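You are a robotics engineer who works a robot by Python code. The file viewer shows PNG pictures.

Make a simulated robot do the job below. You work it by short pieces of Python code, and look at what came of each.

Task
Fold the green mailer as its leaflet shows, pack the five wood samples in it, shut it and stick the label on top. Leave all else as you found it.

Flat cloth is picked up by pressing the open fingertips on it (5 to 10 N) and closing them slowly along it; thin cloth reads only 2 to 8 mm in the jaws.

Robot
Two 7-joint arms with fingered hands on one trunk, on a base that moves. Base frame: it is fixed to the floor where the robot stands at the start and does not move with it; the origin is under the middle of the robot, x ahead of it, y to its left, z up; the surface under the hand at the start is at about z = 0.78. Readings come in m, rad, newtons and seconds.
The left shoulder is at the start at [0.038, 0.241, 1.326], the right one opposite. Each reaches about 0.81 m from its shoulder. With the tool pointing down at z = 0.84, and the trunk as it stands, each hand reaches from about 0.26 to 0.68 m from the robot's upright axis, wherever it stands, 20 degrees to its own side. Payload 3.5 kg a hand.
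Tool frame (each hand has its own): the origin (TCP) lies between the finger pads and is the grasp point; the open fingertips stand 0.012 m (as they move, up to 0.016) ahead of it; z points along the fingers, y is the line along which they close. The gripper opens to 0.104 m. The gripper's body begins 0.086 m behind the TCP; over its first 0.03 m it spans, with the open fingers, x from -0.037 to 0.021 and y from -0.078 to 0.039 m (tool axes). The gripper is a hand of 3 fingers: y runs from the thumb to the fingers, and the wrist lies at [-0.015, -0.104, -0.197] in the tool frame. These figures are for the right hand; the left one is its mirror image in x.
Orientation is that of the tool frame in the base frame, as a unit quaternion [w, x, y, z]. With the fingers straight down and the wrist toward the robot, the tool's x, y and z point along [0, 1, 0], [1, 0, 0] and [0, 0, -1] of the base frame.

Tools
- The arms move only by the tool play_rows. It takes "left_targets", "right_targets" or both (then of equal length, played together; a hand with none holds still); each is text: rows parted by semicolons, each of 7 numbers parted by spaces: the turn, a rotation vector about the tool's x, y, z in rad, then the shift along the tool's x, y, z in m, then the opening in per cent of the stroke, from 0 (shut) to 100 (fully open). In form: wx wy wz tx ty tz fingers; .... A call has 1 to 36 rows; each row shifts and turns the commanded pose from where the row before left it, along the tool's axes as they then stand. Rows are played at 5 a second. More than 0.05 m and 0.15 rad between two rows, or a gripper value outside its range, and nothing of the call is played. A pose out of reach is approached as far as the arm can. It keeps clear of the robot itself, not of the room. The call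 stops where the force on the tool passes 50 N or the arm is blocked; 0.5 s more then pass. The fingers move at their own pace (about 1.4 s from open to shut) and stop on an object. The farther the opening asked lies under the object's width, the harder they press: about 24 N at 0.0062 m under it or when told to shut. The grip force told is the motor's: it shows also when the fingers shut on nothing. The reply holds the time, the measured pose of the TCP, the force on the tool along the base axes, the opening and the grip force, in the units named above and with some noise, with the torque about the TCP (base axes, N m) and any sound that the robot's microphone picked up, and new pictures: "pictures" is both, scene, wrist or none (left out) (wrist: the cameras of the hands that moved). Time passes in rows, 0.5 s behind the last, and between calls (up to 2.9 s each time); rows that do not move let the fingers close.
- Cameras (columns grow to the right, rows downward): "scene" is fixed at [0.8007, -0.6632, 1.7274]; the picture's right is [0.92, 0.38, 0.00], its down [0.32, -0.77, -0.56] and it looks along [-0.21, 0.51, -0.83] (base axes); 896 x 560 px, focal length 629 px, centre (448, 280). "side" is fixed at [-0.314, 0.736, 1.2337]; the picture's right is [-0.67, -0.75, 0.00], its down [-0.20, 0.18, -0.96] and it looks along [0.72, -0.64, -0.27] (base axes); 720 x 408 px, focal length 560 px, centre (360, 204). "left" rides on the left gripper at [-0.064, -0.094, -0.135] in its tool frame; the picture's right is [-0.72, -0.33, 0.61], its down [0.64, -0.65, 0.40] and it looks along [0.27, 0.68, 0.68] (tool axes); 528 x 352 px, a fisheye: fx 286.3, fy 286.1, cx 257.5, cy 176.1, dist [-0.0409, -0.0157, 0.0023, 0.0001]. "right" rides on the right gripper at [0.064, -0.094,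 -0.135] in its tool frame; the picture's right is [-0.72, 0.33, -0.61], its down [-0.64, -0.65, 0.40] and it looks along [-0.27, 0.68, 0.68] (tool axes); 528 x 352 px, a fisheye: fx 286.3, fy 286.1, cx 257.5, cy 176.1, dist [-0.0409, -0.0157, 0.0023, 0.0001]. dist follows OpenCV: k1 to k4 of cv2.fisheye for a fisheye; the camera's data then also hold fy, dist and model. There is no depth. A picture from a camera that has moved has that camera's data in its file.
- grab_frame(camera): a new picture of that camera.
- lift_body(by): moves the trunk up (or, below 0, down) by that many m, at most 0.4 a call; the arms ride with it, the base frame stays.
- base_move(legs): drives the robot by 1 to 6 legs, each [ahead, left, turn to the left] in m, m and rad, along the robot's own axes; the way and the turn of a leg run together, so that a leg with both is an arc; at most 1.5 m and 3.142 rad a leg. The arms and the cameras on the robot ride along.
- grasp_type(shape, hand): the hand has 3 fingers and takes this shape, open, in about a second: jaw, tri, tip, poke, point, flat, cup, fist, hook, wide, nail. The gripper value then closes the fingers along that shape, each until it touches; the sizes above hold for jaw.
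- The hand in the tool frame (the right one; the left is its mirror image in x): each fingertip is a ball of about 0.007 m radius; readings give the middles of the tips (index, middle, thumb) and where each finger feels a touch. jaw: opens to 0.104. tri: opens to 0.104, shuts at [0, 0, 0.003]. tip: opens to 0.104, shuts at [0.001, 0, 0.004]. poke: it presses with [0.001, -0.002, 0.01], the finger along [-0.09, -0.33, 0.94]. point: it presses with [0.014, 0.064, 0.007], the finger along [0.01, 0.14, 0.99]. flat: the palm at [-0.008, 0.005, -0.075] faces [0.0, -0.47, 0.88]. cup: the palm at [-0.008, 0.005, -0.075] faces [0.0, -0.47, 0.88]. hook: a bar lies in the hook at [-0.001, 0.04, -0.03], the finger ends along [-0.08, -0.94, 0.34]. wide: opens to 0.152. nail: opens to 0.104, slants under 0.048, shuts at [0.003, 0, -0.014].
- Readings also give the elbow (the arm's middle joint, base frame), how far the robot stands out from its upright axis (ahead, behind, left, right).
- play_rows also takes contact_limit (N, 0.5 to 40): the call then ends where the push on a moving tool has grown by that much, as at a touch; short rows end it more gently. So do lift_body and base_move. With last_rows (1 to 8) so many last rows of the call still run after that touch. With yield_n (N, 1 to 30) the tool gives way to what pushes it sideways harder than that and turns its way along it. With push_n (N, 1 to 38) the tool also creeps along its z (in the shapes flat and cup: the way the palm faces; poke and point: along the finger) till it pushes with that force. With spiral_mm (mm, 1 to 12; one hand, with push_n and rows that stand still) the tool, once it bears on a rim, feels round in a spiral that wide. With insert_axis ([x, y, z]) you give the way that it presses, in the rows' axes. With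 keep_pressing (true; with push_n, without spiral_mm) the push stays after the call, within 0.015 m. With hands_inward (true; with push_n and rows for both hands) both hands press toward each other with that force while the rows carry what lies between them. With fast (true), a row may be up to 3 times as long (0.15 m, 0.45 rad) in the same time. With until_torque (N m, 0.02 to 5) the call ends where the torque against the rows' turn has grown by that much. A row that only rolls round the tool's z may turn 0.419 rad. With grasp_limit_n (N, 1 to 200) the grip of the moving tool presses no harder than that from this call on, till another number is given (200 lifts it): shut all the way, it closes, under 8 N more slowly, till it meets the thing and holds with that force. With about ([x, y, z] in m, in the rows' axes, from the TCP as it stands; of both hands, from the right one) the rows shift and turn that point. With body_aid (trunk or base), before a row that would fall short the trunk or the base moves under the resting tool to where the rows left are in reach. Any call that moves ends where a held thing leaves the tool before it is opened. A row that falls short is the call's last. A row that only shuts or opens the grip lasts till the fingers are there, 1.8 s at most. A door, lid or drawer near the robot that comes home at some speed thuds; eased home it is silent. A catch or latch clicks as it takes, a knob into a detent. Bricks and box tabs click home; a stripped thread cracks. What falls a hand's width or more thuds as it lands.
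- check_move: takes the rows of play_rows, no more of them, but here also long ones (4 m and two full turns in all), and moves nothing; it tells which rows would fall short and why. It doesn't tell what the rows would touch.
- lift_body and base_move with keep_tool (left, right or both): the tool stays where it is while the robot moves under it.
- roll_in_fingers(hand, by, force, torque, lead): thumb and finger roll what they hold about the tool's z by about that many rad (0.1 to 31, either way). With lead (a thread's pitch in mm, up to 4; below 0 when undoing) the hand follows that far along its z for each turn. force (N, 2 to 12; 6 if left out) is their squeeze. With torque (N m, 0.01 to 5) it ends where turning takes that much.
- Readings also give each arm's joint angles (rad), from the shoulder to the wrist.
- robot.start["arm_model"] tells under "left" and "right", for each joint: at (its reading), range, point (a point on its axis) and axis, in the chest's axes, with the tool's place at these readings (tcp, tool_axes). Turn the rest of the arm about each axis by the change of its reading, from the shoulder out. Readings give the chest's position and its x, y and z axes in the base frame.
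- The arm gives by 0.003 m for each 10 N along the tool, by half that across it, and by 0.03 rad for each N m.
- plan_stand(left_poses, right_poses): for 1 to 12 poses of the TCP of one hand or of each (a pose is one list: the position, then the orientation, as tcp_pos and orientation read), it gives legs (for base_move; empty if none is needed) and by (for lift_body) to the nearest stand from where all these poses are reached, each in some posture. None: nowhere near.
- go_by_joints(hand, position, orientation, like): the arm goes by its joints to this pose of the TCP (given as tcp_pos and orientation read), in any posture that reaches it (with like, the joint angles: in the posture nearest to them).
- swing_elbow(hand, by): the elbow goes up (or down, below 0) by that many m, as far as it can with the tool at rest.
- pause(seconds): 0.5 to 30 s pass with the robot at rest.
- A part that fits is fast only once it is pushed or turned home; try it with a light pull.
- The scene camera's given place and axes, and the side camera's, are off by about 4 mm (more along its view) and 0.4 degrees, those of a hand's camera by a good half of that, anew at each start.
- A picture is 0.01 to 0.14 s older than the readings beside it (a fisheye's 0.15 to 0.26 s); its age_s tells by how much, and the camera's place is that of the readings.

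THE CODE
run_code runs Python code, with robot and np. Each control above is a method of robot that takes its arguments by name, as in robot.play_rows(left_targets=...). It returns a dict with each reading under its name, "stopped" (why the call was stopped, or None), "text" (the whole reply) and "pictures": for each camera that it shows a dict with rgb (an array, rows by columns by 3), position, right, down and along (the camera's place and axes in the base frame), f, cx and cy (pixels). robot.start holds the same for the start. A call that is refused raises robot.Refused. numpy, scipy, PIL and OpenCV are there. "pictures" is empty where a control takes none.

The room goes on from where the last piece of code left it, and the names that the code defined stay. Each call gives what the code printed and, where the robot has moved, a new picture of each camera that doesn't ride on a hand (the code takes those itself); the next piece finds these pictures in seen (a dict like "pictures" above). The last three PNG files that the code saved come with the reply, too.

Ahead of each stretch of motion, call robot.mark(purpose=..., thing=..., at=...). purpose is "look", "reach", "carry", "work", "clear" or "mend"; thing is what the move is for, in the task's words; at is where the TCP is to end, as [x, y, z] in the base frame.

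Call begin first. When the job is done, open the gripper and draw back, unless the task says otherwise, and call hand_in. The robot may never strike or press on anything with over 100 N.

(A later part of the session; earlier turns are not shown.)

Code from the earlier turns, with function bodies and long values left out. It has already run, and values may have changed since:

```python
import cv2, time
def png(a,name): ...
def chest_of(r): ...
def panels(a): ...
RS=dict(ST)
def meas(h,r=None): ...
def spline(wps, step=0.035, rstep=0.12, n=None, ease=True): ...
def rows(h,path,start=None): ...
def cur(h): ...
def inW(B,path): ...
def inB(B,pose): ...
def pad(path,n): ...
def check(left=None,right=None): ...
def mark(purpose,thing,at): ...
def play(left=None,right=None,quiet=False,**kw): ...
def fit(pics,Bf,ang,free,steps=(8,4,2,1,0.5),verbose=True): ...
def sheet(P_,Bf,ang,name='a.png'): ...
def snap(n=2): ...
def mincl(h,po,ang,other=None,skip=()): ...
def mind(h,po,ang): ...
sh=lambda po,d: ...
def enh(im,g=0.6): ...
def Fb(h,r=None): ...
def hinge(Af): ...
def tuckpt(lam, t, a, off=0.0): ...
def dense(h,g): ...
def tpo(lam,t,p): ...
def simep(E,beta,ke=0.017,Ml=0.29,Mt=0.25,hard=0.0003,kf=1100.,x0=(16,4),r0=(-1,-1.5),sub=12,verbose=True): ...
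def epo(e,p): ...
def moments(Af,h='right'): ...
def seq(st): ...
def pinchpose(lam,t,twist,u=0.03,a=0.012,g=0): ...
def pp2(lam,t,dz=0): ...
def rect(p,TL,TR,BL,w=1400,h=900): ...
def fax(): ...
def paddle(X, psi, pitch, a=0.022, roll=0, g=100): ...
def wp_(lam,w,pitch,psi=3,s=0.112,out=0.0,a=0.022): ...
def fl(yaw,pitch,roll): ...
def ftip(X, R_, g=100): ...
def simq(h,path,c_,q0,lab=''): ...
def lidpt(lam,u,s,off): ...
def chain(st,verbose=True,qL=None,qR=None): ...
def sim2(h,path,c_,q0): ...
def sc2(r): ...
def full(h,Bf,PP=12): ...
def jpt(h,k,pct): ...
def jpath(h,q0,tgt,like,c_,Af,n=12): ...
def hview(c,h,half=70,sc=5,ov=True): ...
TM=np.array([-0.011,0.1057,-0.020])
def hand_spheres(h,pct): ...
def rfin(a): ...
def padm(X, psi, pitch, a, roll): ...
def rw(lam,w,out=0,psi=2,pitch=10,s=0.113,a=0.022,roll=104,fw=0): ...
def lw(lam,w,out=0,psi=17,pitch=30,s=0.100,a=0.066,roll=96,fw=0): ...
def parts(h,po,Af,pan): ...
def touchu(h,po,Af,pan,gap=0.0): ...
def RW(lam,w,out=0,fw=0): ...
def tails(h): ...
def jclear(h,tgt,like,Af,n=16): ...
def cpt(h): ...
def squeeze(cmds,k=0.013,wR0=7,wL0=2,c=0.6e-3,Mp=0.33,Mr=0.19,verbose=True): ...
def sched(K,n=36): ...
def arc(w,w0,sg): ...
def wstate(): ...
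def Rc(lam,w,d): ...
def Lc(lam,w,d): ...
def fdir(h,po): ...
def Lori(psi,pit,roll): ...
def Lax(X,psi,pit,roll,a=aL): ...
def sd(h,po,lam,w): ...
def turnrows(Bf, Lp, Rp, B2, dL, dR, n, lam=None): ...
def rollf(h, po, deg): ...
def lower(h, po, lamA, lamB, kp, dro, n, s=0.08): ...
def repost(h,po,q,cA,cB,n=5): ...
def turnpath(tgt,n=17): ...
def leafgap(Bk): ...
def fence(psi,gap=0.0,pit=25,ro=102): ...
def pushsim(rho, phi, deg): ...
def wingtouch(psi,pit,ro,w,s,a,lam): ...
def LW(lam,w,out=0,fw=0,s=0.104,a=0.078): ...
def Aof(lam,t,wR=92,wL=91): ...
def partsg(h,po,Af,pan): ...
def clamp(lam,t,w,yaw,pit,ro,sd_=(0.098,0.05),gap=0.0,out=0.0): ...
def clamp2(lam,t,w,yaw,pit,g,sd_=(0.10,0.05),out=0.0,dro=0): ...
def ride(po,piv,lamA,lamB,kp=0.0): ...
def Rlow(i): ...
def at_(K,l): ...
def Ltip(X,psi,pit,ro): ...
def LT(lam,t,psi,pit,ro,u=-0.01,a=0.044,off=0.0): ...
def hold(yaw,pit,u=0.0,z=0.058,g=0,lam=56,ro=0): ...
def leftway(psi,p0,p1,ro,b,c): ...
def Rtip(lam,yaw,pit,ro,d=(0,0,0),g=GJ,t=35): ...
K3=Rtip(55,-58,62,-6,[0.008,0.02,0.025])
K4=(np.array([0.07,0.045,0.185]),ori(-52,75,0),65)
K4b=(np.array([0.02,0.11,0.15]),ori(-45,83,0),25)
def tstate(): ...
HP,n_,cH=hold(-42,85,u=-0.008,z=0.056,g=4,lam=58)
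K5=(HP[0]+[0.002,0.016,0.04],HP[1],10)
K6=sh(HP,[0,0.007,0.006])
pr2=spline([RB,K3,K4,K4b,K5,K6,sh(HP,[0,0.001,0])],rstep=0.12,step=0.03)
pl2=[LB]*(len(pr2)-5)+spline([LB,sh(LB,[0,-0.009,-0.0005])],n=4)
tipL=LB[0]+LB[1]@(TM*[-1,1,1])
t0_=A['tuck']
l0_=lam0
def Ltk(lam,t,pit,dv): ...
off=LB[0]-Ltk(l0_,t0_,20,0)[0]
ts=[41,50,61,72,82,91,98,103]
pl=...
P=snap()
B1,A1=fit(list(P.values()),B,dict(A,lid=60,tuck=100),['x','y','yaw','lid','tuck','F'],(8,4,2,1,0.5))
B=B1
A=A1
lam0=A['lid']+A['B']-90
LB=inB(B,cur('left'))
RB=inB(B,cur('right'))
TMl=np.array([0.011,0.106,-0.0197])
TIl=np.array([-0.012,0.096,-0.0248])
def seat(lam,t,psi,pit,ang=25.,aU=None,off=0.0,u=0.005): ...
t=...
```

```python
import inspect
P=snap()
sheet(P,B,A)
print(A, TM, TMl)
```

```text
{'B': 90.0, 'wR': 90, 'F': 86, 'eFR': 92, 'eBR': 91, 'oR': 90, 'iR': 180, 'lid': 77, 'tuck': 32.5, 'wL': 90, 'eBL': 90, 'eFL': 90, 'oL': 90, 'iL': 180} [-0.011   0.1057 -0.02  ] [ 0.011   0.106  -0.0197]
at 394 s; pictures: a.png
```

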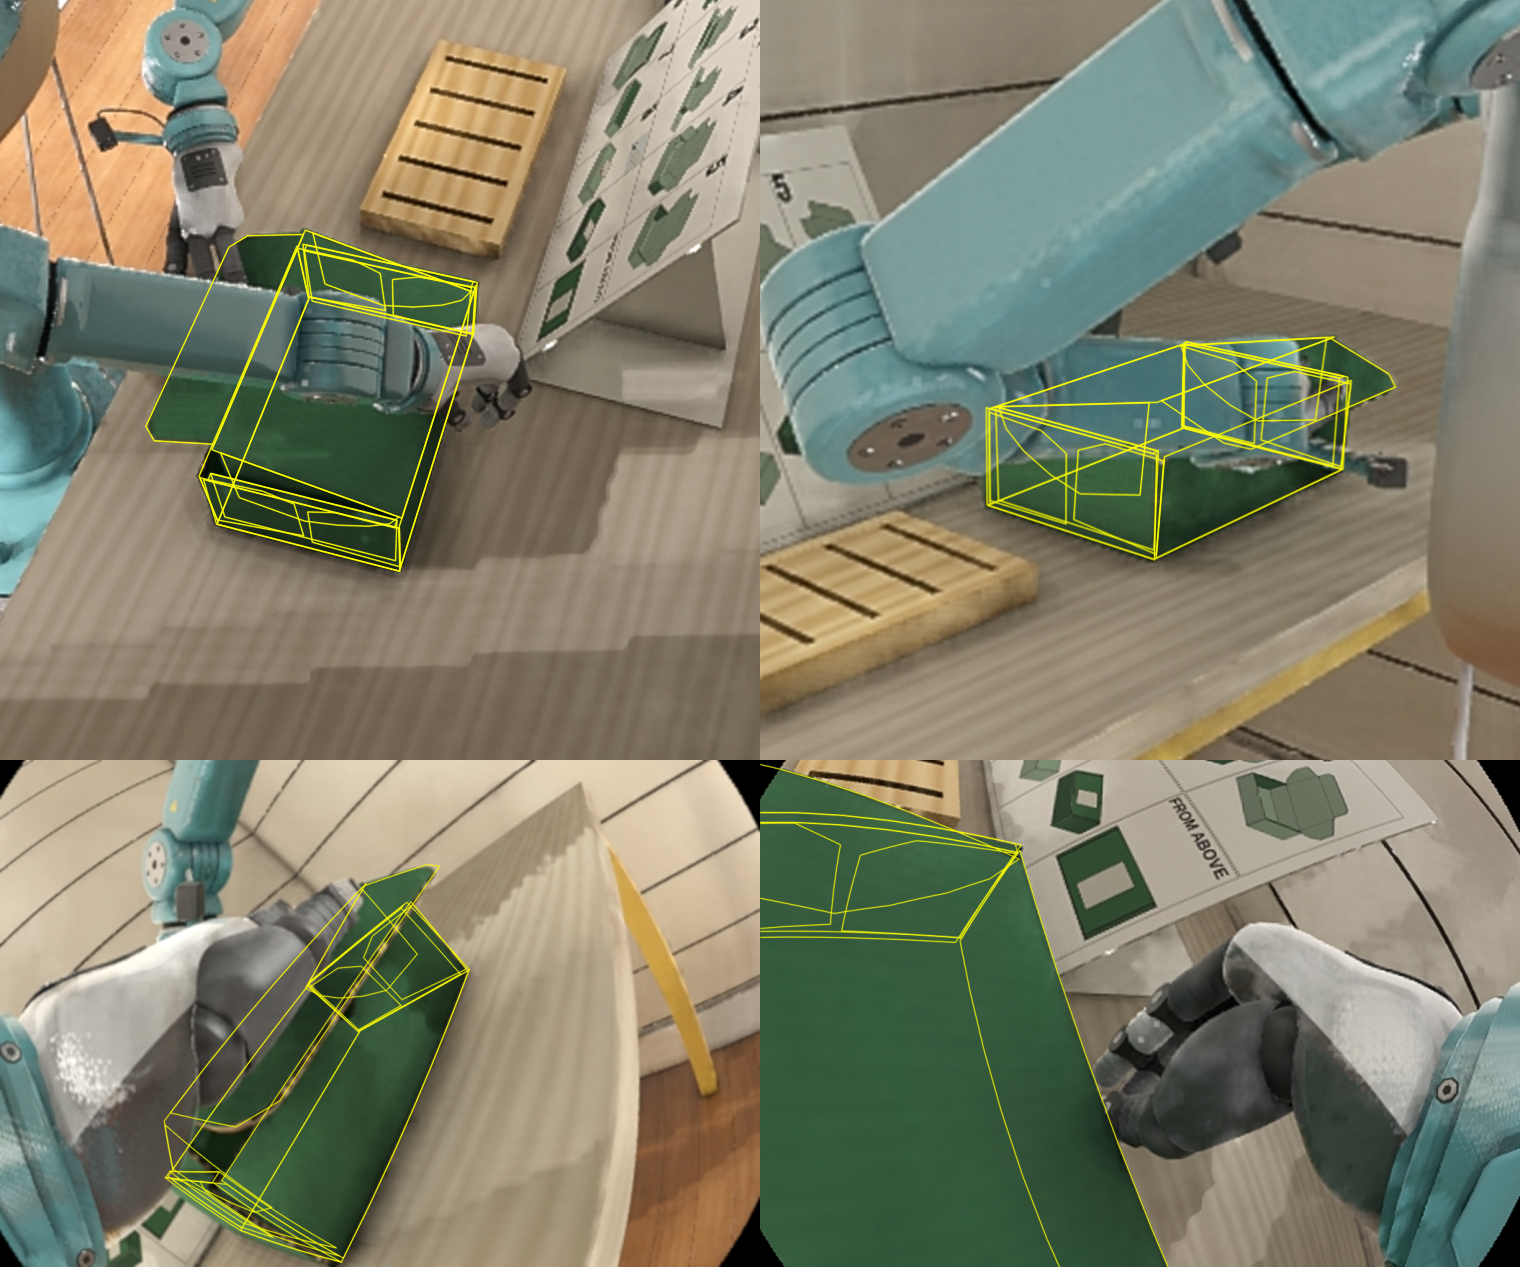

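```python
print(TIl,TMl, RS['left_fingertips'])
qL=np.array(RS['left_joint angles']); c0=chest_of(RS)
print(robot.start['arm_model']['left'])
for psi,pit in [(55,15),(60,15),(65,15),(55,22),(65,22),(70,12)]:
    print('psi,pit',psi,pit)
    wps=[LB,LT(70,33,psi,pit,-20,u=0.005,a=0.05)]
    for lam,t in [(68,34),(65,50),(61,70),(57,90)]:
        po,ro,a=seat(lam,t,psi,pit); wps.append(po)
        print('  ',lam,t,'ro',ro,'a %.4f'%a,mincl('left',po,Aof(lam,t),skip=('tuck',)),'|',parts('left',po,Aof(lam,t),'tuck'))
    path=inW(B,spline(wps))
    simq('left',path,c0,qL)
```

```text
[-0.012   0.096  -0.0248] [ 0.011   0.106  -0.0197] [[-0.0126, 0.0957, -0.0248], [0.0116, 0.1062, -0.0195], [-0.0396, 0.0571, -0.047]]
{'at': [0.906, -0.05376, -0.77562, 1.82422, 0.11938, -2.0094, 0.82222], 'range': [[-1.15192, 2.96706], [-0.40143, 2.56563], [-2.56563, 2.56563], [0.03491, 2.51327], [-2.86234, 2.86234], [-2.00713, 2.00713], [-3.00197, 3.00197]], 'point': [[0.02, 0.1735, 0.0], [0.02, 0.2405, 0.0], [0.0911, 0.2357, -0.0557], [0.2688, 0.2042, -0.169], [0.3115, 0.1386, -0.1177], [0.3495, 0.013, 0.0188], [0.3848, 0.013, -0.0234]], 'axis': [[0.0, -1.0, 0.0], [0.6169, 0.0, 0.787], [-0.7859, 0.0538, 0.616], [-0.4622, -0.7129, -0.5274], [-0.2006, 0.6634, -0.7209], [-0.5617, -0.6808, -0.4702], [-0.6415, -0.0005, 0.7671]], 'slides': [False, False, False, False, False, False, False], 'tcp': [0.4638, -0.002, -0.1729], 'tool_axes': [[-0.0005, 1.0, 0.0003], [0.9987, 0.0004, 0.0507], [0.0507, 0.0003, -0.9987]]}
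psi,pit 55 15
   68 34 ro -45.5 a 0.0530 mid3-lid 46 mid3-F 56 th3-table 93 | mid1 17 mid2 7 mid3 0 idx -3 th 40 palm 41
   65 50 ro -63.5 a 0.0542 idx3-F 47 mid3-lid 47 th3-table 82 | mid1 21 mid2 10 mid3 0 idx -3 th 34 palm 45
   61 70 ro -84.5 a 0.0566 idx3-F 30 mid3-lid 49 th2-eFL 67 | mid1 25 mid2 12 mid3 0 idx -3 th 25 palm 46
   57 90 ro -103.0 a 0.0594 th3-F 15 th2-eFL 44 th2-iL 45 | mid1 28 mid2 13 mid3 0 idx -3 th 16 palm 47
    n 18 err 0.000 marg 0.35 body 0.03 wall 1.11 dq 0.09 |q6| 0.75 [ 1.42  0.4  -2.22  2.04 -0.57 -1.21  0.19] elb z 1.12
psi,pit 60 15
   68 34 ro -44.5 a 0.0533 mid3-lid 46 mid3-F 56 th3-table 93 | mid1 15 mid2 7 mid3 0 idx -3 th 37 palm 36
   65 50 ro -61.5 a 0.0545 idx3-F 47 mid3-lid 47 cam-table 81 | mid1 19 mid2 9 mid3 0 idx -3 th 31 palm 39
   61 70 ro -81.0 a 0.0566 idx3-F 30 mid3-lid 49 th2-eFL 62 | mid1 23 mid2 11 mid3 0 idx -3 th 22 palm 40
   57 90 ro -98.0 a 0.0588 th3-F 12 th2-eFL 40 th2-bL 41 | mid1 25 mid2 11 mid3 0 idx -3 th 14 palm 40
    n 18 err 0.000 marg 0.36 body 0.05 wall 1.12 dq 0.08 |q6| 0.72 [ 1.43  0.46 -2.2   2.01 -0.63 -1.05  0.3 ] elb z 1.13
psi,pit 65 15
   68 34 ro -43.5 a 0.0537 mid3-lid 46 mid3-F 56 th1-eFL 88 | mid1 14 mid2 7 mid3 0 idx -3 th 30 palm 30
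   65 50 ro -59.5 a 0.0549 idx3-F 47 mid3-lid 47 th1-eFL 74 | mid1 18 mid2 8 mid3 0 idx -3 th 25 palm 32
   61 70 ro -77.5 a 0.0566 idx3-F 30 mid3-lid 49 th1-eFL 55 | mid1 21 mid2 9 mid3 0 idx -3 th 18 palm 33
   57 90 ro -94.0 a 0.0585 th3-F 9 th2-eFL 35 th2-iL 36 | mid1 22 mid2 10 mid3 0 idx -3 th 10 palm 33
    n 17 err 0.000 marg 0.38 body 0.07 wall 1.13 dq 0.08 |q6| 0.69 [ 1.44  0.5  -2.19  1.97 -0.69 -0.89  0.4 ] elb z 1.13
psi,pit 55 22
   68 34 ro -53.0 a 0.0539 mid3-lid 47 mid3-F 56 th3-table 98 | mid1 22 mid2 10 mid3 0 idx -3 th 36 palm 49
   65 50 ro -71.0 a 0.0558 idx3-F 47 mid3-lid 48 th3-table 89 | mid1 26 mid2 12 mid3 0 idx -3 th 29 palm 50
   61 70 ro -91.5 a 0.0590 idx3-F 31 mid3-lid 51 th2-eFL 67 | mid1 29 mid2 13 mid3 0 idx -3 th 20 palm 51
   57 90 ro -107.5 a 0.0618 idx3-F 16 th2-eFL 47 th2-iL 47 | mid1 30 mid2 14 mid3 0 idx -2 th 12 palm 51
    n 19 err 0.000 marg 0.26 body 0.03 wall 1.08 dq 0.09 |q6| 0.76 [ 1.61  0.3  -2.31  2.09 -0.35 -1.22  0.16] elb z 1.17
psi,pit 65 22
   68 34 ro -49.5 a 0.0547 mid3-lid 47 mid3-F 57 palm-wL 92 | mid1 20 mid2 9 mid3 0 idx -3 th 30 palm 38
   65 50 ro -65.5 a 0.0565 idx3-F 47 mid3-lid 49 th1-eFL 81 | mid1 23 mid2 10 mid3 0 idx -3 th 22 palm 39
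   61 70 ro -82.5 a 0.0586 idx3-F 31 mid3-lid 51 th2-eFL 58 | mid1 24 mid2 11 mid3 0 idx -3 th 14 palm 40
   57 90 ro -97.5 a 0.0607 th3-F 12 th2-iL 39 th2-bL 39 | mid1 24 mid2 11 mid3 0 idx -3 th 7 palm 39
    n 18 err 0.000 marg 0.27 body 0.07 wall 1.11 dq 0.08 |q6| 0.70 [ 1.62  0.41 -2.3   2.02 -0.47 -0.91  0.33] elb z 1.18
psi,pit 70 12
   68 34 ro -40.5 a 0.0539 mid3-lid 46 mid3-F 56 th1-eFL 75 | mid1 11 mid2 5 mid3 0 idx -3 th 23 palm 21
   65 50 ro -55.0 a 0.0547 idx3-F 47 mid3-lid 47 th1-eFL 63 | mid1 14 mid2 6 mid3 0 idx -3 th 19 palm 23
   61 70 ro -72.5 a 0.0560 idx3-F 29 th1-eFL 44 th1-oL 46 | mid1 16 mid2 7 mid3 0 idx -3 th 13 palm 24
   57 90 ro -88.5 a 0.0574 th3-F 6 th1-eFL 25 th1-oL 26 | mid1 17 mid2 8 mid3 0 idx -3 th 7 palm 24
    n 17 err 0.000 marg 0.48 body 0.08 wall 1.15 dq 0.07 |q6| 0.52 [ 1.34  0.57 -2.08  1.88 -0.88 -0.7   0.56] elb z 1.11
at 394 s; pictures: none, as the robot has not moved
```

```python
psi,pit=60,15
po,ro,a=seat(68,38,psi,pit,ang=28); print(ro,a)
wps=[LB,LT(74,34,58,14.5,-10,u=0.005,a=0.018),LT(70.5,36,59,15,-24,u=0.005,a=0.04),LT(68,38,psi,pit,ro,u=0.005,a=0.060)]
for w,(lam,t) in zip(wps,[(77,32.5),(74,34),(70.5,36),(68,38)]):
    print(partsg('left',w,Aof(lam,t),'tuck'),'|',mincl('left',w,Aof(lam,t),other=None,skip=('tuck',)), (w[0]+w[1]@TMl).round(4))
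path1=inW(B,spline(wps,step=0.012,rstep=0.09)); print(len(path1))
full=wps+[seat(l,t,psi,pit,ang=28)[0] for l,t in [(65,50),(61,70),(57,90)]]
check(left=inW(B,spline(full)))
N_,C_,r_=hand_spheres('left',100)
for n,c,r in zip(N_,C_,r_): print(n,c.round(4),r)
```

```text
-53.5 0.05414203116989998
mid1 15 mid2 5 mid3 -3 idx1 21 idx2 12 idx3 5 th2 25 th3 21 palm 26 | mid3-lid -2 mid3-F 32 palm-wL 58 [ 0.0046 -0.0743  0.1162]
mid1 17 mid2 8 mid3 0 idx1 19 idx2 11 idx3 4 th2 27 th3 21 palm 29 | mid3-lid 12 mid3-F 37 palm-wL 71 [ 0.0053 -0.089   0.1214]
mid1 17 mid2 8 mid3 0 idx1 16 idx2 5 idx3 -2 th2 37 th3 33 palm 32 | mid3-lid 33 mid3-F 45 palm-wL 87 [ 0.0053 -0.1071  0.1246]
mid1 18 mid2 8 mid3 0 idx1 21 idx2 10 idx3 3 th2 40 th3 40 palm 40 | mid3-lid 52 mid3-F 55 th3-table 84 [ 0.0053 -0.124   0.1258]
13
every row is in reach
left fingertips at the last pose, as now bent (base frame): [[0.438, -0.15, 0.877], [0.443, -0.168, 0.896], [0.421, -0.102, 0.863]]
idx1 [-0.012  0.028 -0.087] 0.011
idx1 [-0.0119  0.0329 -0.0826] 0.010857142857142857
idx1 [-0.0119  0.0377 -0.0781] 0.010714285714285714
idx1 [-0.0118  0.0426 -0.0737] 0.010571428571428572
idx1 [-0.0117  0.0474 -0.0693] 0.010428571428571428
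idx1 [-0.0116  0.0523 -0.0649] 0.010285714285714285
idx1 [-0.0116  0.0571 -0.0604] 0.010142857142857143
idx1 [-0.0115  0.062  -0.056 ] 0.01
idx2 [-0.0115  0.062  -0.056 ] 0.0095
idx2 [-0.0114  0.0657 -0.0527] 0.0093
idx2 [-0.0114  0.0693 -0.0493] 0.0091
idx2 [-0.0113  0.073  -0.046 ] 0.0089
idx2 [-0.0113  0.0767 -0.0426] 0.008700000000000001
idx2 [-0.0112  0.0804 -0.0393] 0.0085
idx3 [-0.0112  0.0804 -0.0393] 0.0085
idx3 [-0.0112  0.0835 -0.0364] 0.0082
idx3 [-0.0111  0.0866 -0.0336] 0.0079
idx3 [-0.0111  0.0897 -0.0307] 0.0076
idx3 [-0.011   0.0929 -0.0279] 0.0073
idx3 [-0.011  0.096 -0.025] 0.007
mid1 [ 0.012  0.034 -0.088] 0.011
mid1 [ 0.0119  0.0391 -0.0831] 0.010857142857142857
mid1 [ 0.0119  0.0442 -0.0783] 0.010714285714285714
mid1 [ 0.0118  0.0494 -0.0734] 0.010571428571428572
mid1 [ 0.0117  0.0545 -0.0686] 0.010428571428571428
mid1 [ 0.0116  0.0596 -0.0637] 0.010285714285714285
mid1 [ 0.0116  0.0647 -0.0589] 0.010142857142857143
mid1 [ 0.0115  0.0698 -0.054 ] 0.01
mid2 [ 0.0115  0.0698 -0.054 ] 0.0095
mid2 [ 0.0114  0.0737 -0.0503] 0.0093
mid2 [ 0.0114  0.0776 -0.0467] 0.0091
mid2 [ 0.0113  0.0815 -0.043 ] 0.0089
mid2 [ 0.0113  0.0853 -0.0393] 0.008700000000000001
mid2 [ 0.0112  0.0892 -0.0356] 0.0085
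mid3 [ 0.0112  0.0892 -0.0356] 0.0085
mid3 [ 0.0112  0.0925 -0.0325] 0.0082
mid3 [ 0.0111  0.0958 -0.0294] 0.0079
mid3 [ 0.0111  0.0991 -0.0263] 0.0076
mid3 [ 0.011   0.1024 -0.0231] 0.0073
mid3 [ 0.011   0.1057 -0.02  ] 0.007
th1 [-0.003 -0.034 -0.095] 0.017
th1 [-0.0076 -0.0246 -0.0918] 0.0164
th1 [-0.0122 -0.0152 -0.0885] 0.0158
th1 [-0.0169 -0.0059 -0.0853] 0.0152
th1 [-0.0215  0.0035 -0.082 ] 0.0146
th1 [-0.0261  0.0129 -0.0788] 0.014
th2 [-0.0261  0.0129 -0.0788] 0.011
th2 [-0.0281  0.0176 -0.075 ] 0.0107
th2 [-0.03    0.0224 -0.0712] 0.0104
th2 [-0.032   0.0272 -0.0674] 0.0101
th2 [-0.0339  0.0319 -0.0636] 0.0098
th2 [-0.0359  0.0367 -0.0598] 0.0095
th3 [-0.0359  0.0367 -0.0598] 0.009
th3 [-0.0369  0.0406 -0.0571] 0.0086
th3 [-0.0379  0.0446 -0.0544] 0.008199999999999999
th3 [-0.039   0.0485 -0.0518] 0.0078
th3 [-0.04    0.0525 -0.0491] 0.0074
th3 [-0.041   0.0564 -0.0464] 0.007
palm [ 0.014  0.026 -0.094] 0.018
palm [ 0.014   0.0158 -0.097 ] 0.019
palm [ 0.014   0.0057 -0.1   ] 0.02
palm [ 0.014  -0.0045 -0.103 ] 0.020999999999999998
palm [ 0.014  -0.0147 -0.106 ] 0.022
palm [ 0.014  -0.0248 -0.109 ] 0.023
palm [ 0.014 -0.035 -0.112] 0.024
palm [-0.006  0.026 -0.094] 0.018
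palm [-0.006   0.0158 -0.097 ] 0.019
palm [-0.006   0.0057 -0.1   ] 0.02
palm [-0.006  -0.0045 -0.103 ] 0.020999999999999998
palm [-0.006  -0.0147 -0.106 ] 0.022
palm [-0.006  -0.0248 -0.109 ] 0.023
palm [-0.006 -0.035 -0.112] 0.024
flange [ 0.015 -0.053 -0.129] 0.037
flange [ 0.015  -0.064  -0.1435] 0.0395
flange [ 0.015 -0.075 -0.158] 0.042
wrist [ 0.015 -0.104 -0.197] 0.055
cam [-0.068 -0.102 -0.143] 0.019
cam [-0.06  -0.098 -0.14 ] 0.008
cam [-0.0467 -0.0887 -0.1433] 0.008
cam [-0.0333 -0.0793 -0.1467] 0.008
cam [-0.02 -0.07 -0.15] 0.008
at 394 s; pictures: scene, side
```

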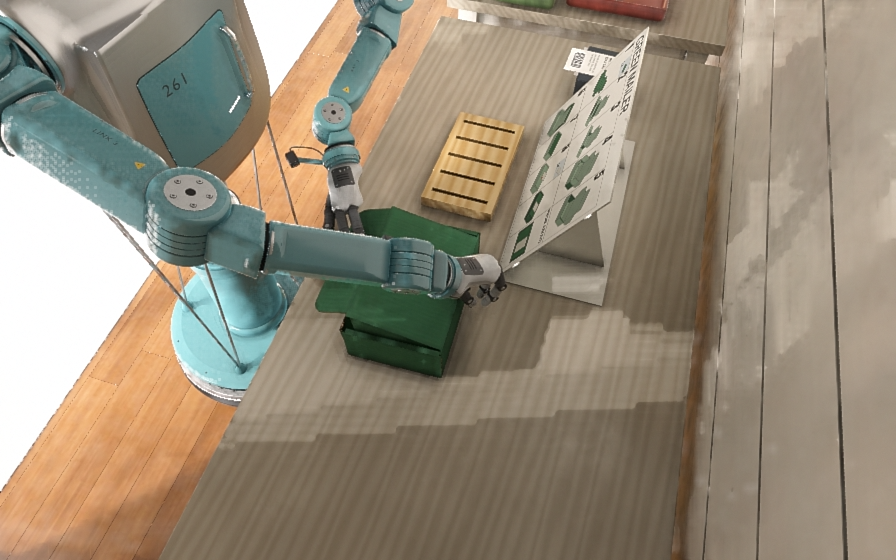

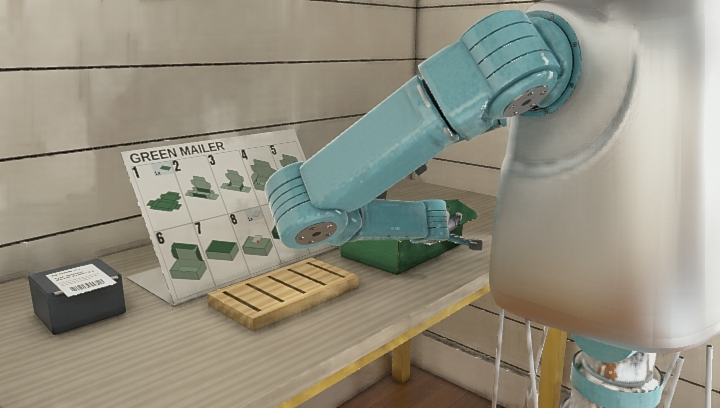

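```python
key=[(74,34,58,14.5,-5,0.018),(70.5,36,59,15,-14,0.04),(68.6,37.5,60,15,-30,0.056),(68,38,60,15,-53.5,0.060)]
wps=[LB]+[LT(l,t,ps,pi_,r_,u=0.005,a=a_) for l,t,ps,pi_,r_,a_ in key]
for w,k in zip(wps[1:],key): print(partsg('left',w,Aof(k[0],k[1]),'tuck'))
path1=inW(B,spline(wps,step=0.014,rstep=0.10)); print(len(path1))
mark('mend','lid tuck of the mailer',path1[-1][0])
r=play(left=path1+[path1[-1]]*3); LB=wps[-1]
print(Fb('left'),Fb('right'))
P=snap()
A=Aof(68,38,90,90)
B2,A2=fit(list(P.values()),B,A,['x','y','yaw','lid','tuck'],steps=(4,2,1,0.5))
sheet(P,B2,A2)
```

```text
mid1 17 mid2 8 mid3 0 idx1 20 idx2 12 idx3 6 th2 30 th3 24 palm 29
mid1 17 mid2 8 mid3 0 idx1 20 idx2 9 idx3 2 th2 41 th3 36 palm 32
mid1 17 mid2 7 mid3 0 idx1 24 idx2 13 idx3 3 th2 48 th3 46 palm 37
mid1 18 mid2 8 mid3 0 idx1 21 idx2 10 idx3 3 th2 40 th3 40 palm 40
12
t 396.9 stopped: None
  left p [ 0.4122 -0.0722  0.8647] dcmd mm [-0.  -0.4  1. ] drot [-0.003  0.001 -0.   ] F [-0.8, 0.8, -0.1] T [-0.06, -0.05, -0.08] w 0.0 0.1
     q [1.215, 0.541, -2.014, 2.101, -0.508, -0.986, 0.749] elbow [0.3056, 0.3038, 1.0755] wall 1.15
  right p [ 0.6354 -0.1316  0.8351] dcmd mm [-0.2  0.4 -0.6] drot [-0.003 -0.002  0.   ] F [-0.1, -0.1, -1.0] T [0.02, -0.05, 0.01] w 0.0046 0.0
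     q [1.428, 0.164, -1.829, 0.7, -1.049, 0.524, 2.471] elbow [0.3255, -0.3323, 1.127] wall 0.51
  * left_mean force : [-0.33, -0.01, 0.54]
  * left_touch : [None, [0.0071, 0.1059, -0.0154], None]
     rel [None, array([-4. , -1. ,  4.8]), None]
  * right_mean force : [-0.06, -0.14, -0.04]
[-0.  -0.3  0.5] [ 0.1 -0.1 -0. ]
fit [ 0.5281 -0.1518] 7.0 shift mm -0.25 -2.5 {'B': 90.0, 'wR': 90, 'F': 86, 'eFR': 92, 'eBR': 91, 'oR': 90, 'iR': 180, 'lid': 69.0, 'tuck': 34, 'wL': 90, 'eBL': 90, 'eFL': 90, 'oL': 90, 'iL': 180} cost 1398
at 397 s; pictures: scene, side, a.png
```

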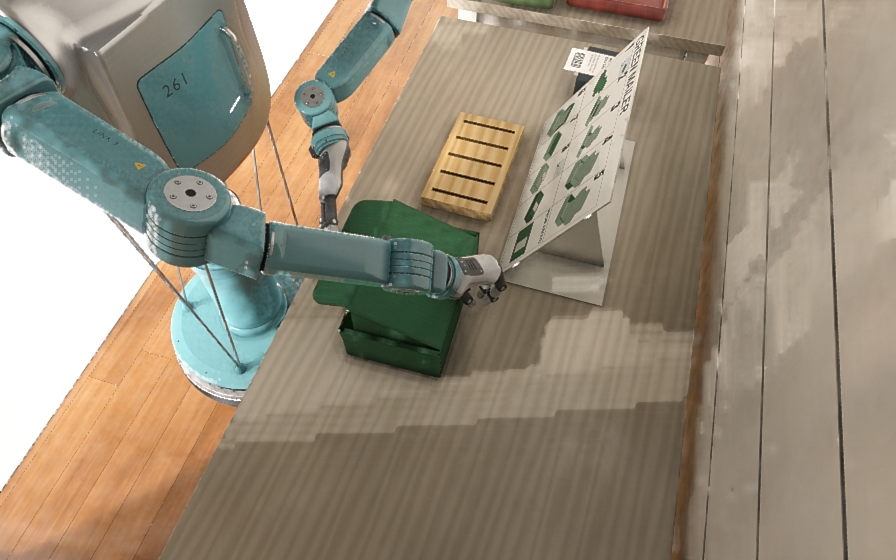

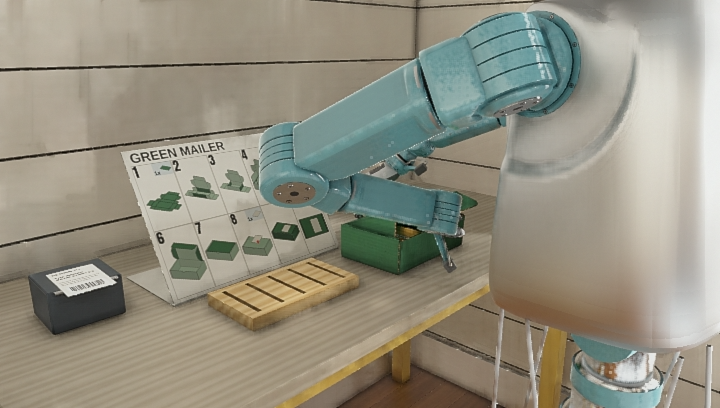

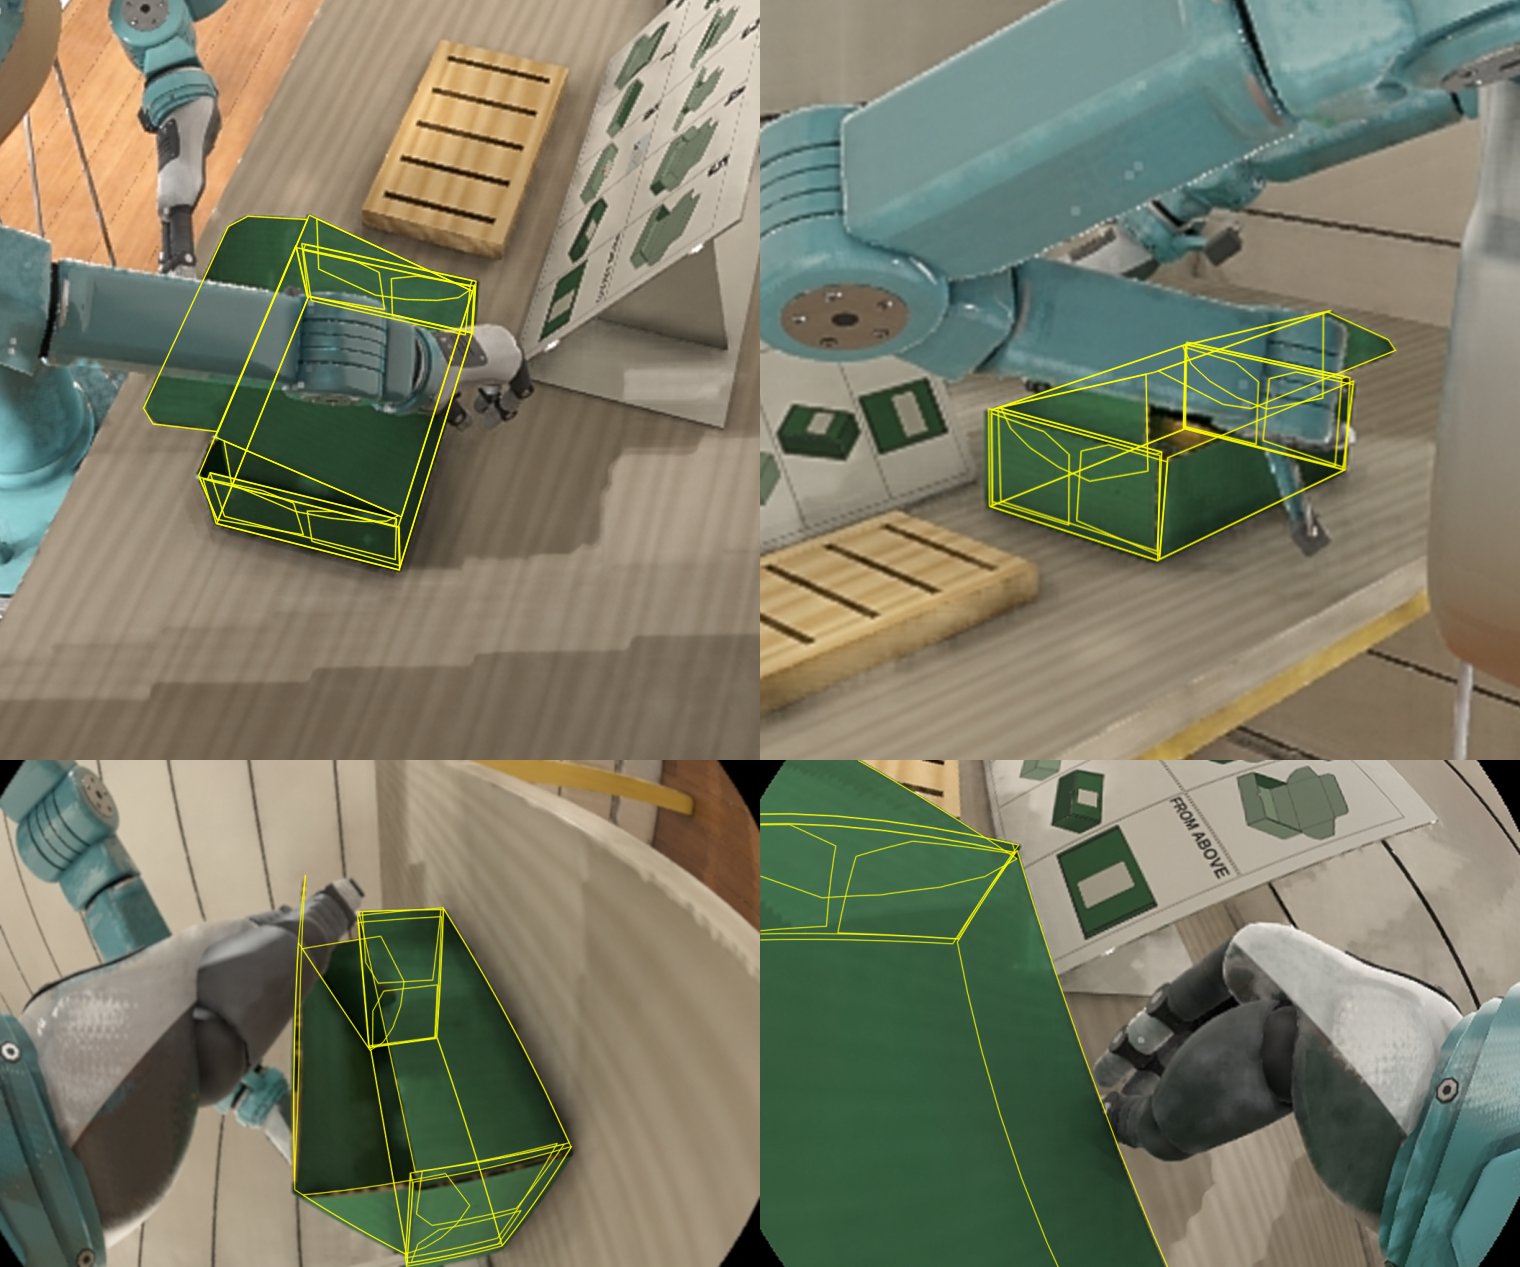

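```python
A=A2
wps=[LB]
for l,t in [(66.5,45),(64,56),(61,70)]:
    po,ro,a=seat(l,t,60,15,ang=26); wps.append(po); print(l,t,ro,round(a,4),partsg('left',po,Aof(l,t),'tuck'))
path=inW(B,spline(wps,step=0.008,rstep=0.06)); print(len(path))
mark('work','lid tuck of the mailer',path[-1][0])
r=play(left=path+[path[-1]]*3); LB=wps[-1]
print(Fb('left'),Fb('right'))
P=snap()
B2,A2=fit(list(P.values()),B,Aof(62,62,90,90),['x','y','yaw','lid','tuck'],steps=(8,4,2,1,0.5))
sheet(P,B2,A2)
```

```text
66.5 45 -58.0 0.0543 mid1 18 mid2 8 mid3 0 idx1 16 idx2 5 idx3 -3 th2 32 th3 33 palm 39
64 56 -69.0 0.0554 mid1 21 mid2 10 mid3 0 idx1 16 idx2 4 idx3 -3 th2 28 th3 28 palm 39
61 70 -82.0 0.0568 mid1 23 mid2 11 mid3 0 idx1 16 idx2 4 idx3 -3 th2 21 th3 22 palm 39
11
t 400.2 stopped: None
  left p [ 0.4519 -0.0658  0.8949] dcmd mm [-2.5 -1.6  0.4] drot [-0.009 -0.002 -0.015] F [-4.8, -2.0, 1.3] T [-0.22, -0.04, -0.4] w 0.0 0.1
     q [1.347, 0.501, -2.126, 2.054, -0.597, -1.019, 0.447] elbow [0.3237, 0.2955, 1.1062] wall 1.14
  right p [ 0.6347 -0.1317  0.8367] dcmd mm [-0.9  0.3  1. ] drot [-0.001  0.001  0.002] F [4.0, 1.1, 0.3] T [-0.02, 0.12, 0.08] w 0.0038 0.0
     q [1.426, 0.159, -1.824, 0.688, -1.045, 0.531, 2.461] elbow [0.3271, -0.3312, 1.1266] wall 0.51
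  * left_mean force : [-4.69, -1.13, 1.55]
  * left_touch : [[-0.0082, 0.0897, -0.0278], [0.0093, 0.1057, -0.0158], None]
     rel [array([ 4. , -6.1, -4.4]), array([-2.8, -1.2,  4.8]), None]
  * right_mean force : [4.68, 0.74, 0.3]
  * right_touch : [None, None, [0.0055, -0.0272, -0.0225]]
     rel [None, None, array([  5.2, -18.2, -24.8])]
[ 0.6 -4.8  1.6] [-0.2  4.7  0.3]
fit [ 0.5303 -0.149 ] 6.6 shift mm -2.75 0.0 {'B': 90.0, 'wR': 90, 'F': 86, 'eFR': 92, 'eBR': 91, 'oR': 90, 'iR': 180, 'lid': 63.5, 'tuck': 58.5, 'wL': 90, 'eBL': 90, 'eFL': 90, 'oL': 90, 'iL': 180} cost 2099
at 400 s; pictures: scene, side, a.png
```

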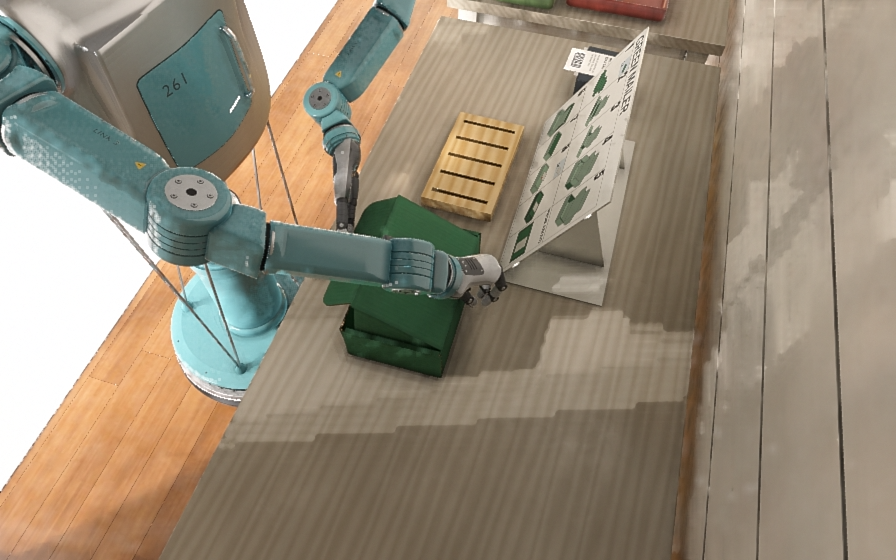

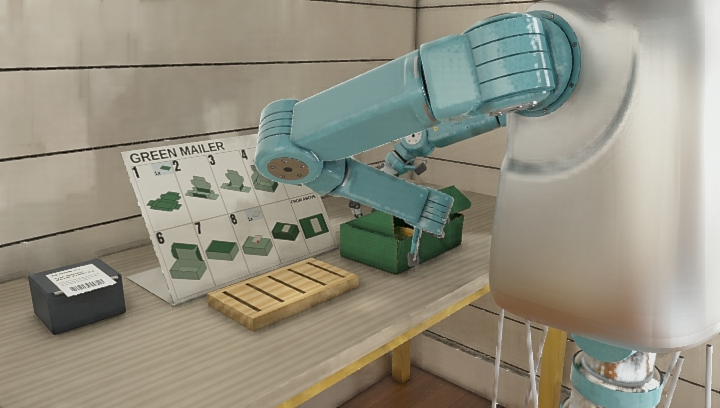

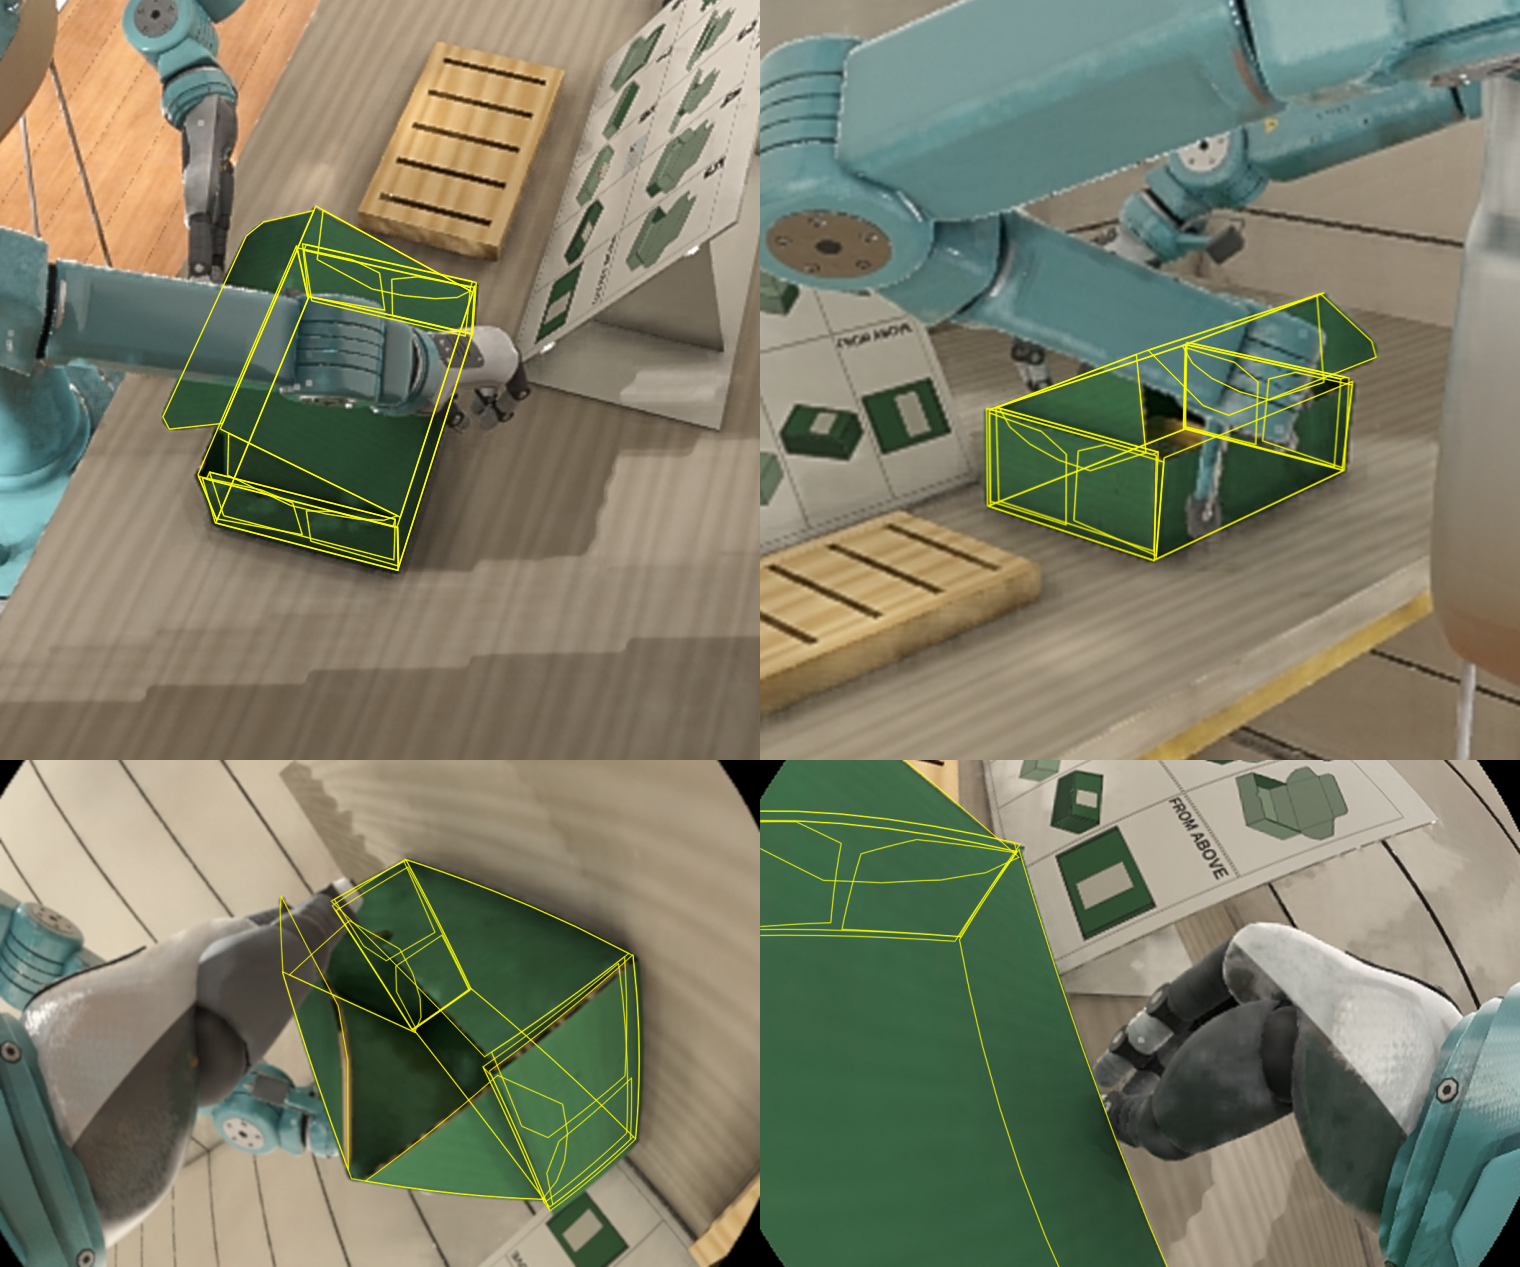

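```python
B,A=B2,A2
LB=inB(B,cur('left')); RB=inB(B,cur('right'))
lam0=A['lid']; tstate()
p,R_=meas('left'); tips=[B.B(p+R_@np.array(x)) for x in RS['left_fingertips']]
ht=hinge(A)[1]; tt=np.radians(A['lid']+A['tuck']); ea=np.array([-np.sin(tt),np.cos(tt)]); en=np.array([np.cos(tt),np.sin(tt)])
for x in tips: print(x.round(4),'a %.4f n %.4f'%((x[1:]-ht)@ea,(x[1:]-ht)@en))
print(RS['left_fingertips'], ht, tuckpt(A['lid'],A['tuck'],0))
F=-Fb('left')[1:]; print('N',-F@en,'T',F@ea)
print('cmd mid',LB[0]+LB[1]@TMl)
png(cv2.resize(enh(P['left']['rgb'])[40:260,100:400],None,fx=4,fy=4,interpolation=cv2.INTER_CUBIC),'b.png')
```

```text
left [-0.0115 -0.1171  0.1069] a 0.0696 off -0.0021
left [ 0.009  -0.1052  0.119 ] a 0.0531 off 0.0018
right [0.0102 0.0805 0.0771] a -0.0823 off -0.1322
[-0.0053 -0.1154  0.1013] a 0.0710 n -0.0078
[ 0.0096 -0.1093  0.1229] a 0.0545 n 0.0073
[-0.0515 -0.1354  0.085 ] a 0.0967 n -0.0110
[[-0.0122, 0.0958, -0.0234], [0.0121, 0.1069, -0.0206], [-0.0396, 0.0571, -0.047]] [-0.0593  0.1456] [-0.0593  0.1456]
N 3.9004894221696644 T -3.2227600387777176
cmd mid [ 0.0081 -0.1043  0.1204]
at 400 s; pictures: b.png
```

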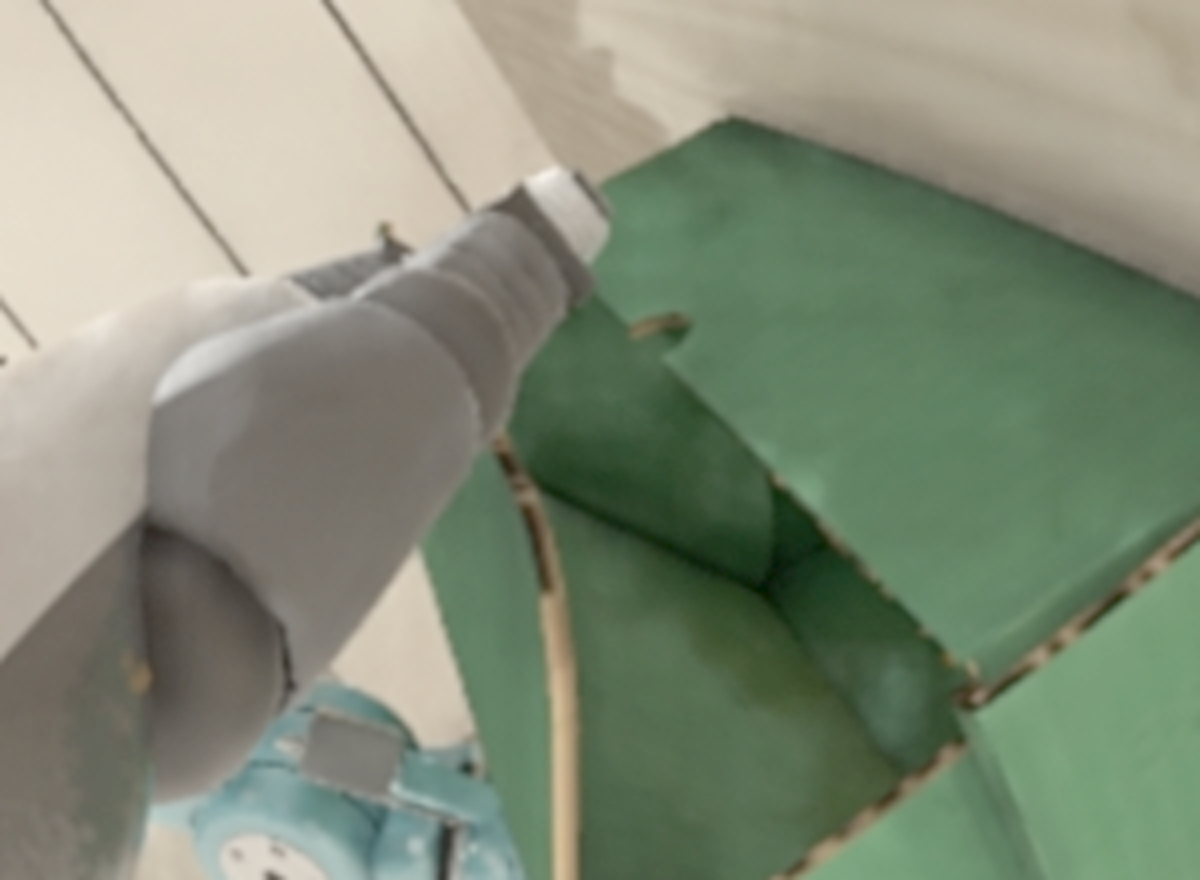

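```python
ff=np.array([-0.0015,0.0048,-0.0022])
def Lm(lam,t,a,ro,ff_=ff,psi=60,pit=15,u=0.0096): return Ltip(np.r_[u,tuckpt(lam,t,a,0.0075)]+ff_,psi,pit,ro)
def rep(po,lam,t,ff_=ff):
    pa=sh(po,-ff_); ht=tuckpt(lam,t,0); tt=np.radians(lam+t); ea=np.array([-np.sin(tt),np.cos(tt)]); en=np.array([np.cos(tt),np.sin(tt)])
    I=pa[0]+pa[1]@TIl; print((lam,t),'idx a %.4f n %.4f'%((I[1:]-ht)@ea,(I[1:]-ht)@en),I.round(4),'tip',tuckpt(lam,t,0.069).round(4),mincl('left',pa,Aof(lam,t),skip=('tuck','lid')),'|',partsg('left',pa,Aof(lam,t),'tuck'))
rep(LB,63.5,58.5)
key=[(61,68,0.0545,-86),(59,78,0.0545,-91),(57.5,87,0.0545,-94)]
wps=[LB]
for l,t,a,ro in key: po=Lm(l,t,a,ro); wps.append(po); rep(po,l,t)
path=inW(B,spline(wps,step=0.004,rstep=0.06)); print(len(path))
simq('left',path,c0,RS['left_joint angles'])
mark('work','lid tuck of the mailer',path[-1][0])
r=play(left=path+[path[-1]]*3); LB=wps[-1]
print(Fb('left'),Fb('right'))
P=snap()
B2,A2=fit(list(P.values()),B,Aof(58,85,90,90),['x','y','yaw','lid','tuck'],steps=(8,4,2,1,0.5))
sheet(P,B2,A2)
```

```text
(63.5, 58.5) idx a 0.0720 n -0.0052 [-0.0045 -0.1175  0.103 ] tip [-0.1178  0.109 ] idx3-F 35 th1-eFL 68 th1-oL 71 | mid1 20 mid2 9 mid3 -1 idx1 11 idx2 -1 idx3 -5 th2 18 th3 18 palm 35
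(61, 68) idx a 0.0721 n -0.0036 [-0.005  -0.1099  0.1034] tip [-0.1098  0.1081] idx3-F 29 th2-eFL 61 th1-oL 64 | mid1 22 mid2 10 mid3 -1 idx1 12 idx2 0 idx3 -6 th2 15 th3 16 palm 36
(59, 78) idx a 0.0721 n -0.0022 [-0.006 -0.101  0.102] tip [-0.1005  0.1058] idx3-F 23 th2-eFL 53 th2-iL 54 | mid1 23 mid2 10 mid3 -1 idx1 13 idx2 1 idx3 -6 th2 13 th3 13 palm 38
(57.5, 87) idx a 0.0724 n -0.0005 [-0.0065 -0.0929  0.1004] tip [-0.0914  0.1035] th3-F 15 th2-eFL 46 th2-iL 47 | mid1 24 mid2 10 mid3 -1 idx1 14 idx2 2 idx3 -6 th2 13 th3 13 palm 39
9
    n 9 err 0.000 marg 0.40 body 0.07 wall 1.13 dq 0.02 |q6| 1.00 [ 1.41  0.48 -2.17  1.99 -0.62 -1.    0.34] elb z 1.12
t 403.2 stopped: None
  left p [ 0.4777 -0.0658  0.9088] dcmd mm [-2.4 -1.5 -0.1] drot [-0.006  0.004 -0.014] F [-3.2, -0.9, 0.4] T [-0.17, 0.08, -0.3] w 0.0961 0.0
     q [1.421, 0.478, -2.176, 2.0, -0.628, -0.997, 0.353] elbow [0.3325, 0.2888, 1.1236] wall 1.13
  right p [ 0.6363 -0.1315  0.8365] dcmd mm [0.7 0.5 0.8] drot [-0.001  0.001  0.002] F [5.4, -1.1, 1.6] T [0.02, 0.17, 0.04] w 0.0034 0.0
     q [1.426, 0.159, -1.822, 0.688, -1.044, 0.532, 2.461] elbow [0.3271, -0.3312, 1.1266] wall 0.51
  * left_mean force : [-4.03, -0.88, 1.07]
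  * left_touch : [[-0.0055, 0.0935, -0.0203], [0.0055, 0.1051, -0.0124], None]
     rel [array([ 3.2, -3.6,  3.7]), array([-0.9,  0.5,  5.4]), None]
  * right_mean force : [4.91, 0.07, 2.05]
  * right_touch : [None, None, [0.0071, -0.028, -0.0208]]
     rel [None, None, array([  6.2, -17.1, -23.3])]
[ 0.4 -4.1  1.1] [0.5 4.9 2. ]
fit [ 0.5285 -0.1472] 6.4 shift mm -2.0 -1.5 {'B': 90.0, 'wR': 90, 'F': 86, 'eFR': 92, 'eBR': 91, 'oR': 90, 'iR': 180, 'lid': 56.5, 'tuck': 93.5, 'wL': 90, 'eBL': 90, 'eFL': 90, 'oL': 90, 'iL': 180} cost 2490
at 403 s; pictures: scene, side, a.png
```

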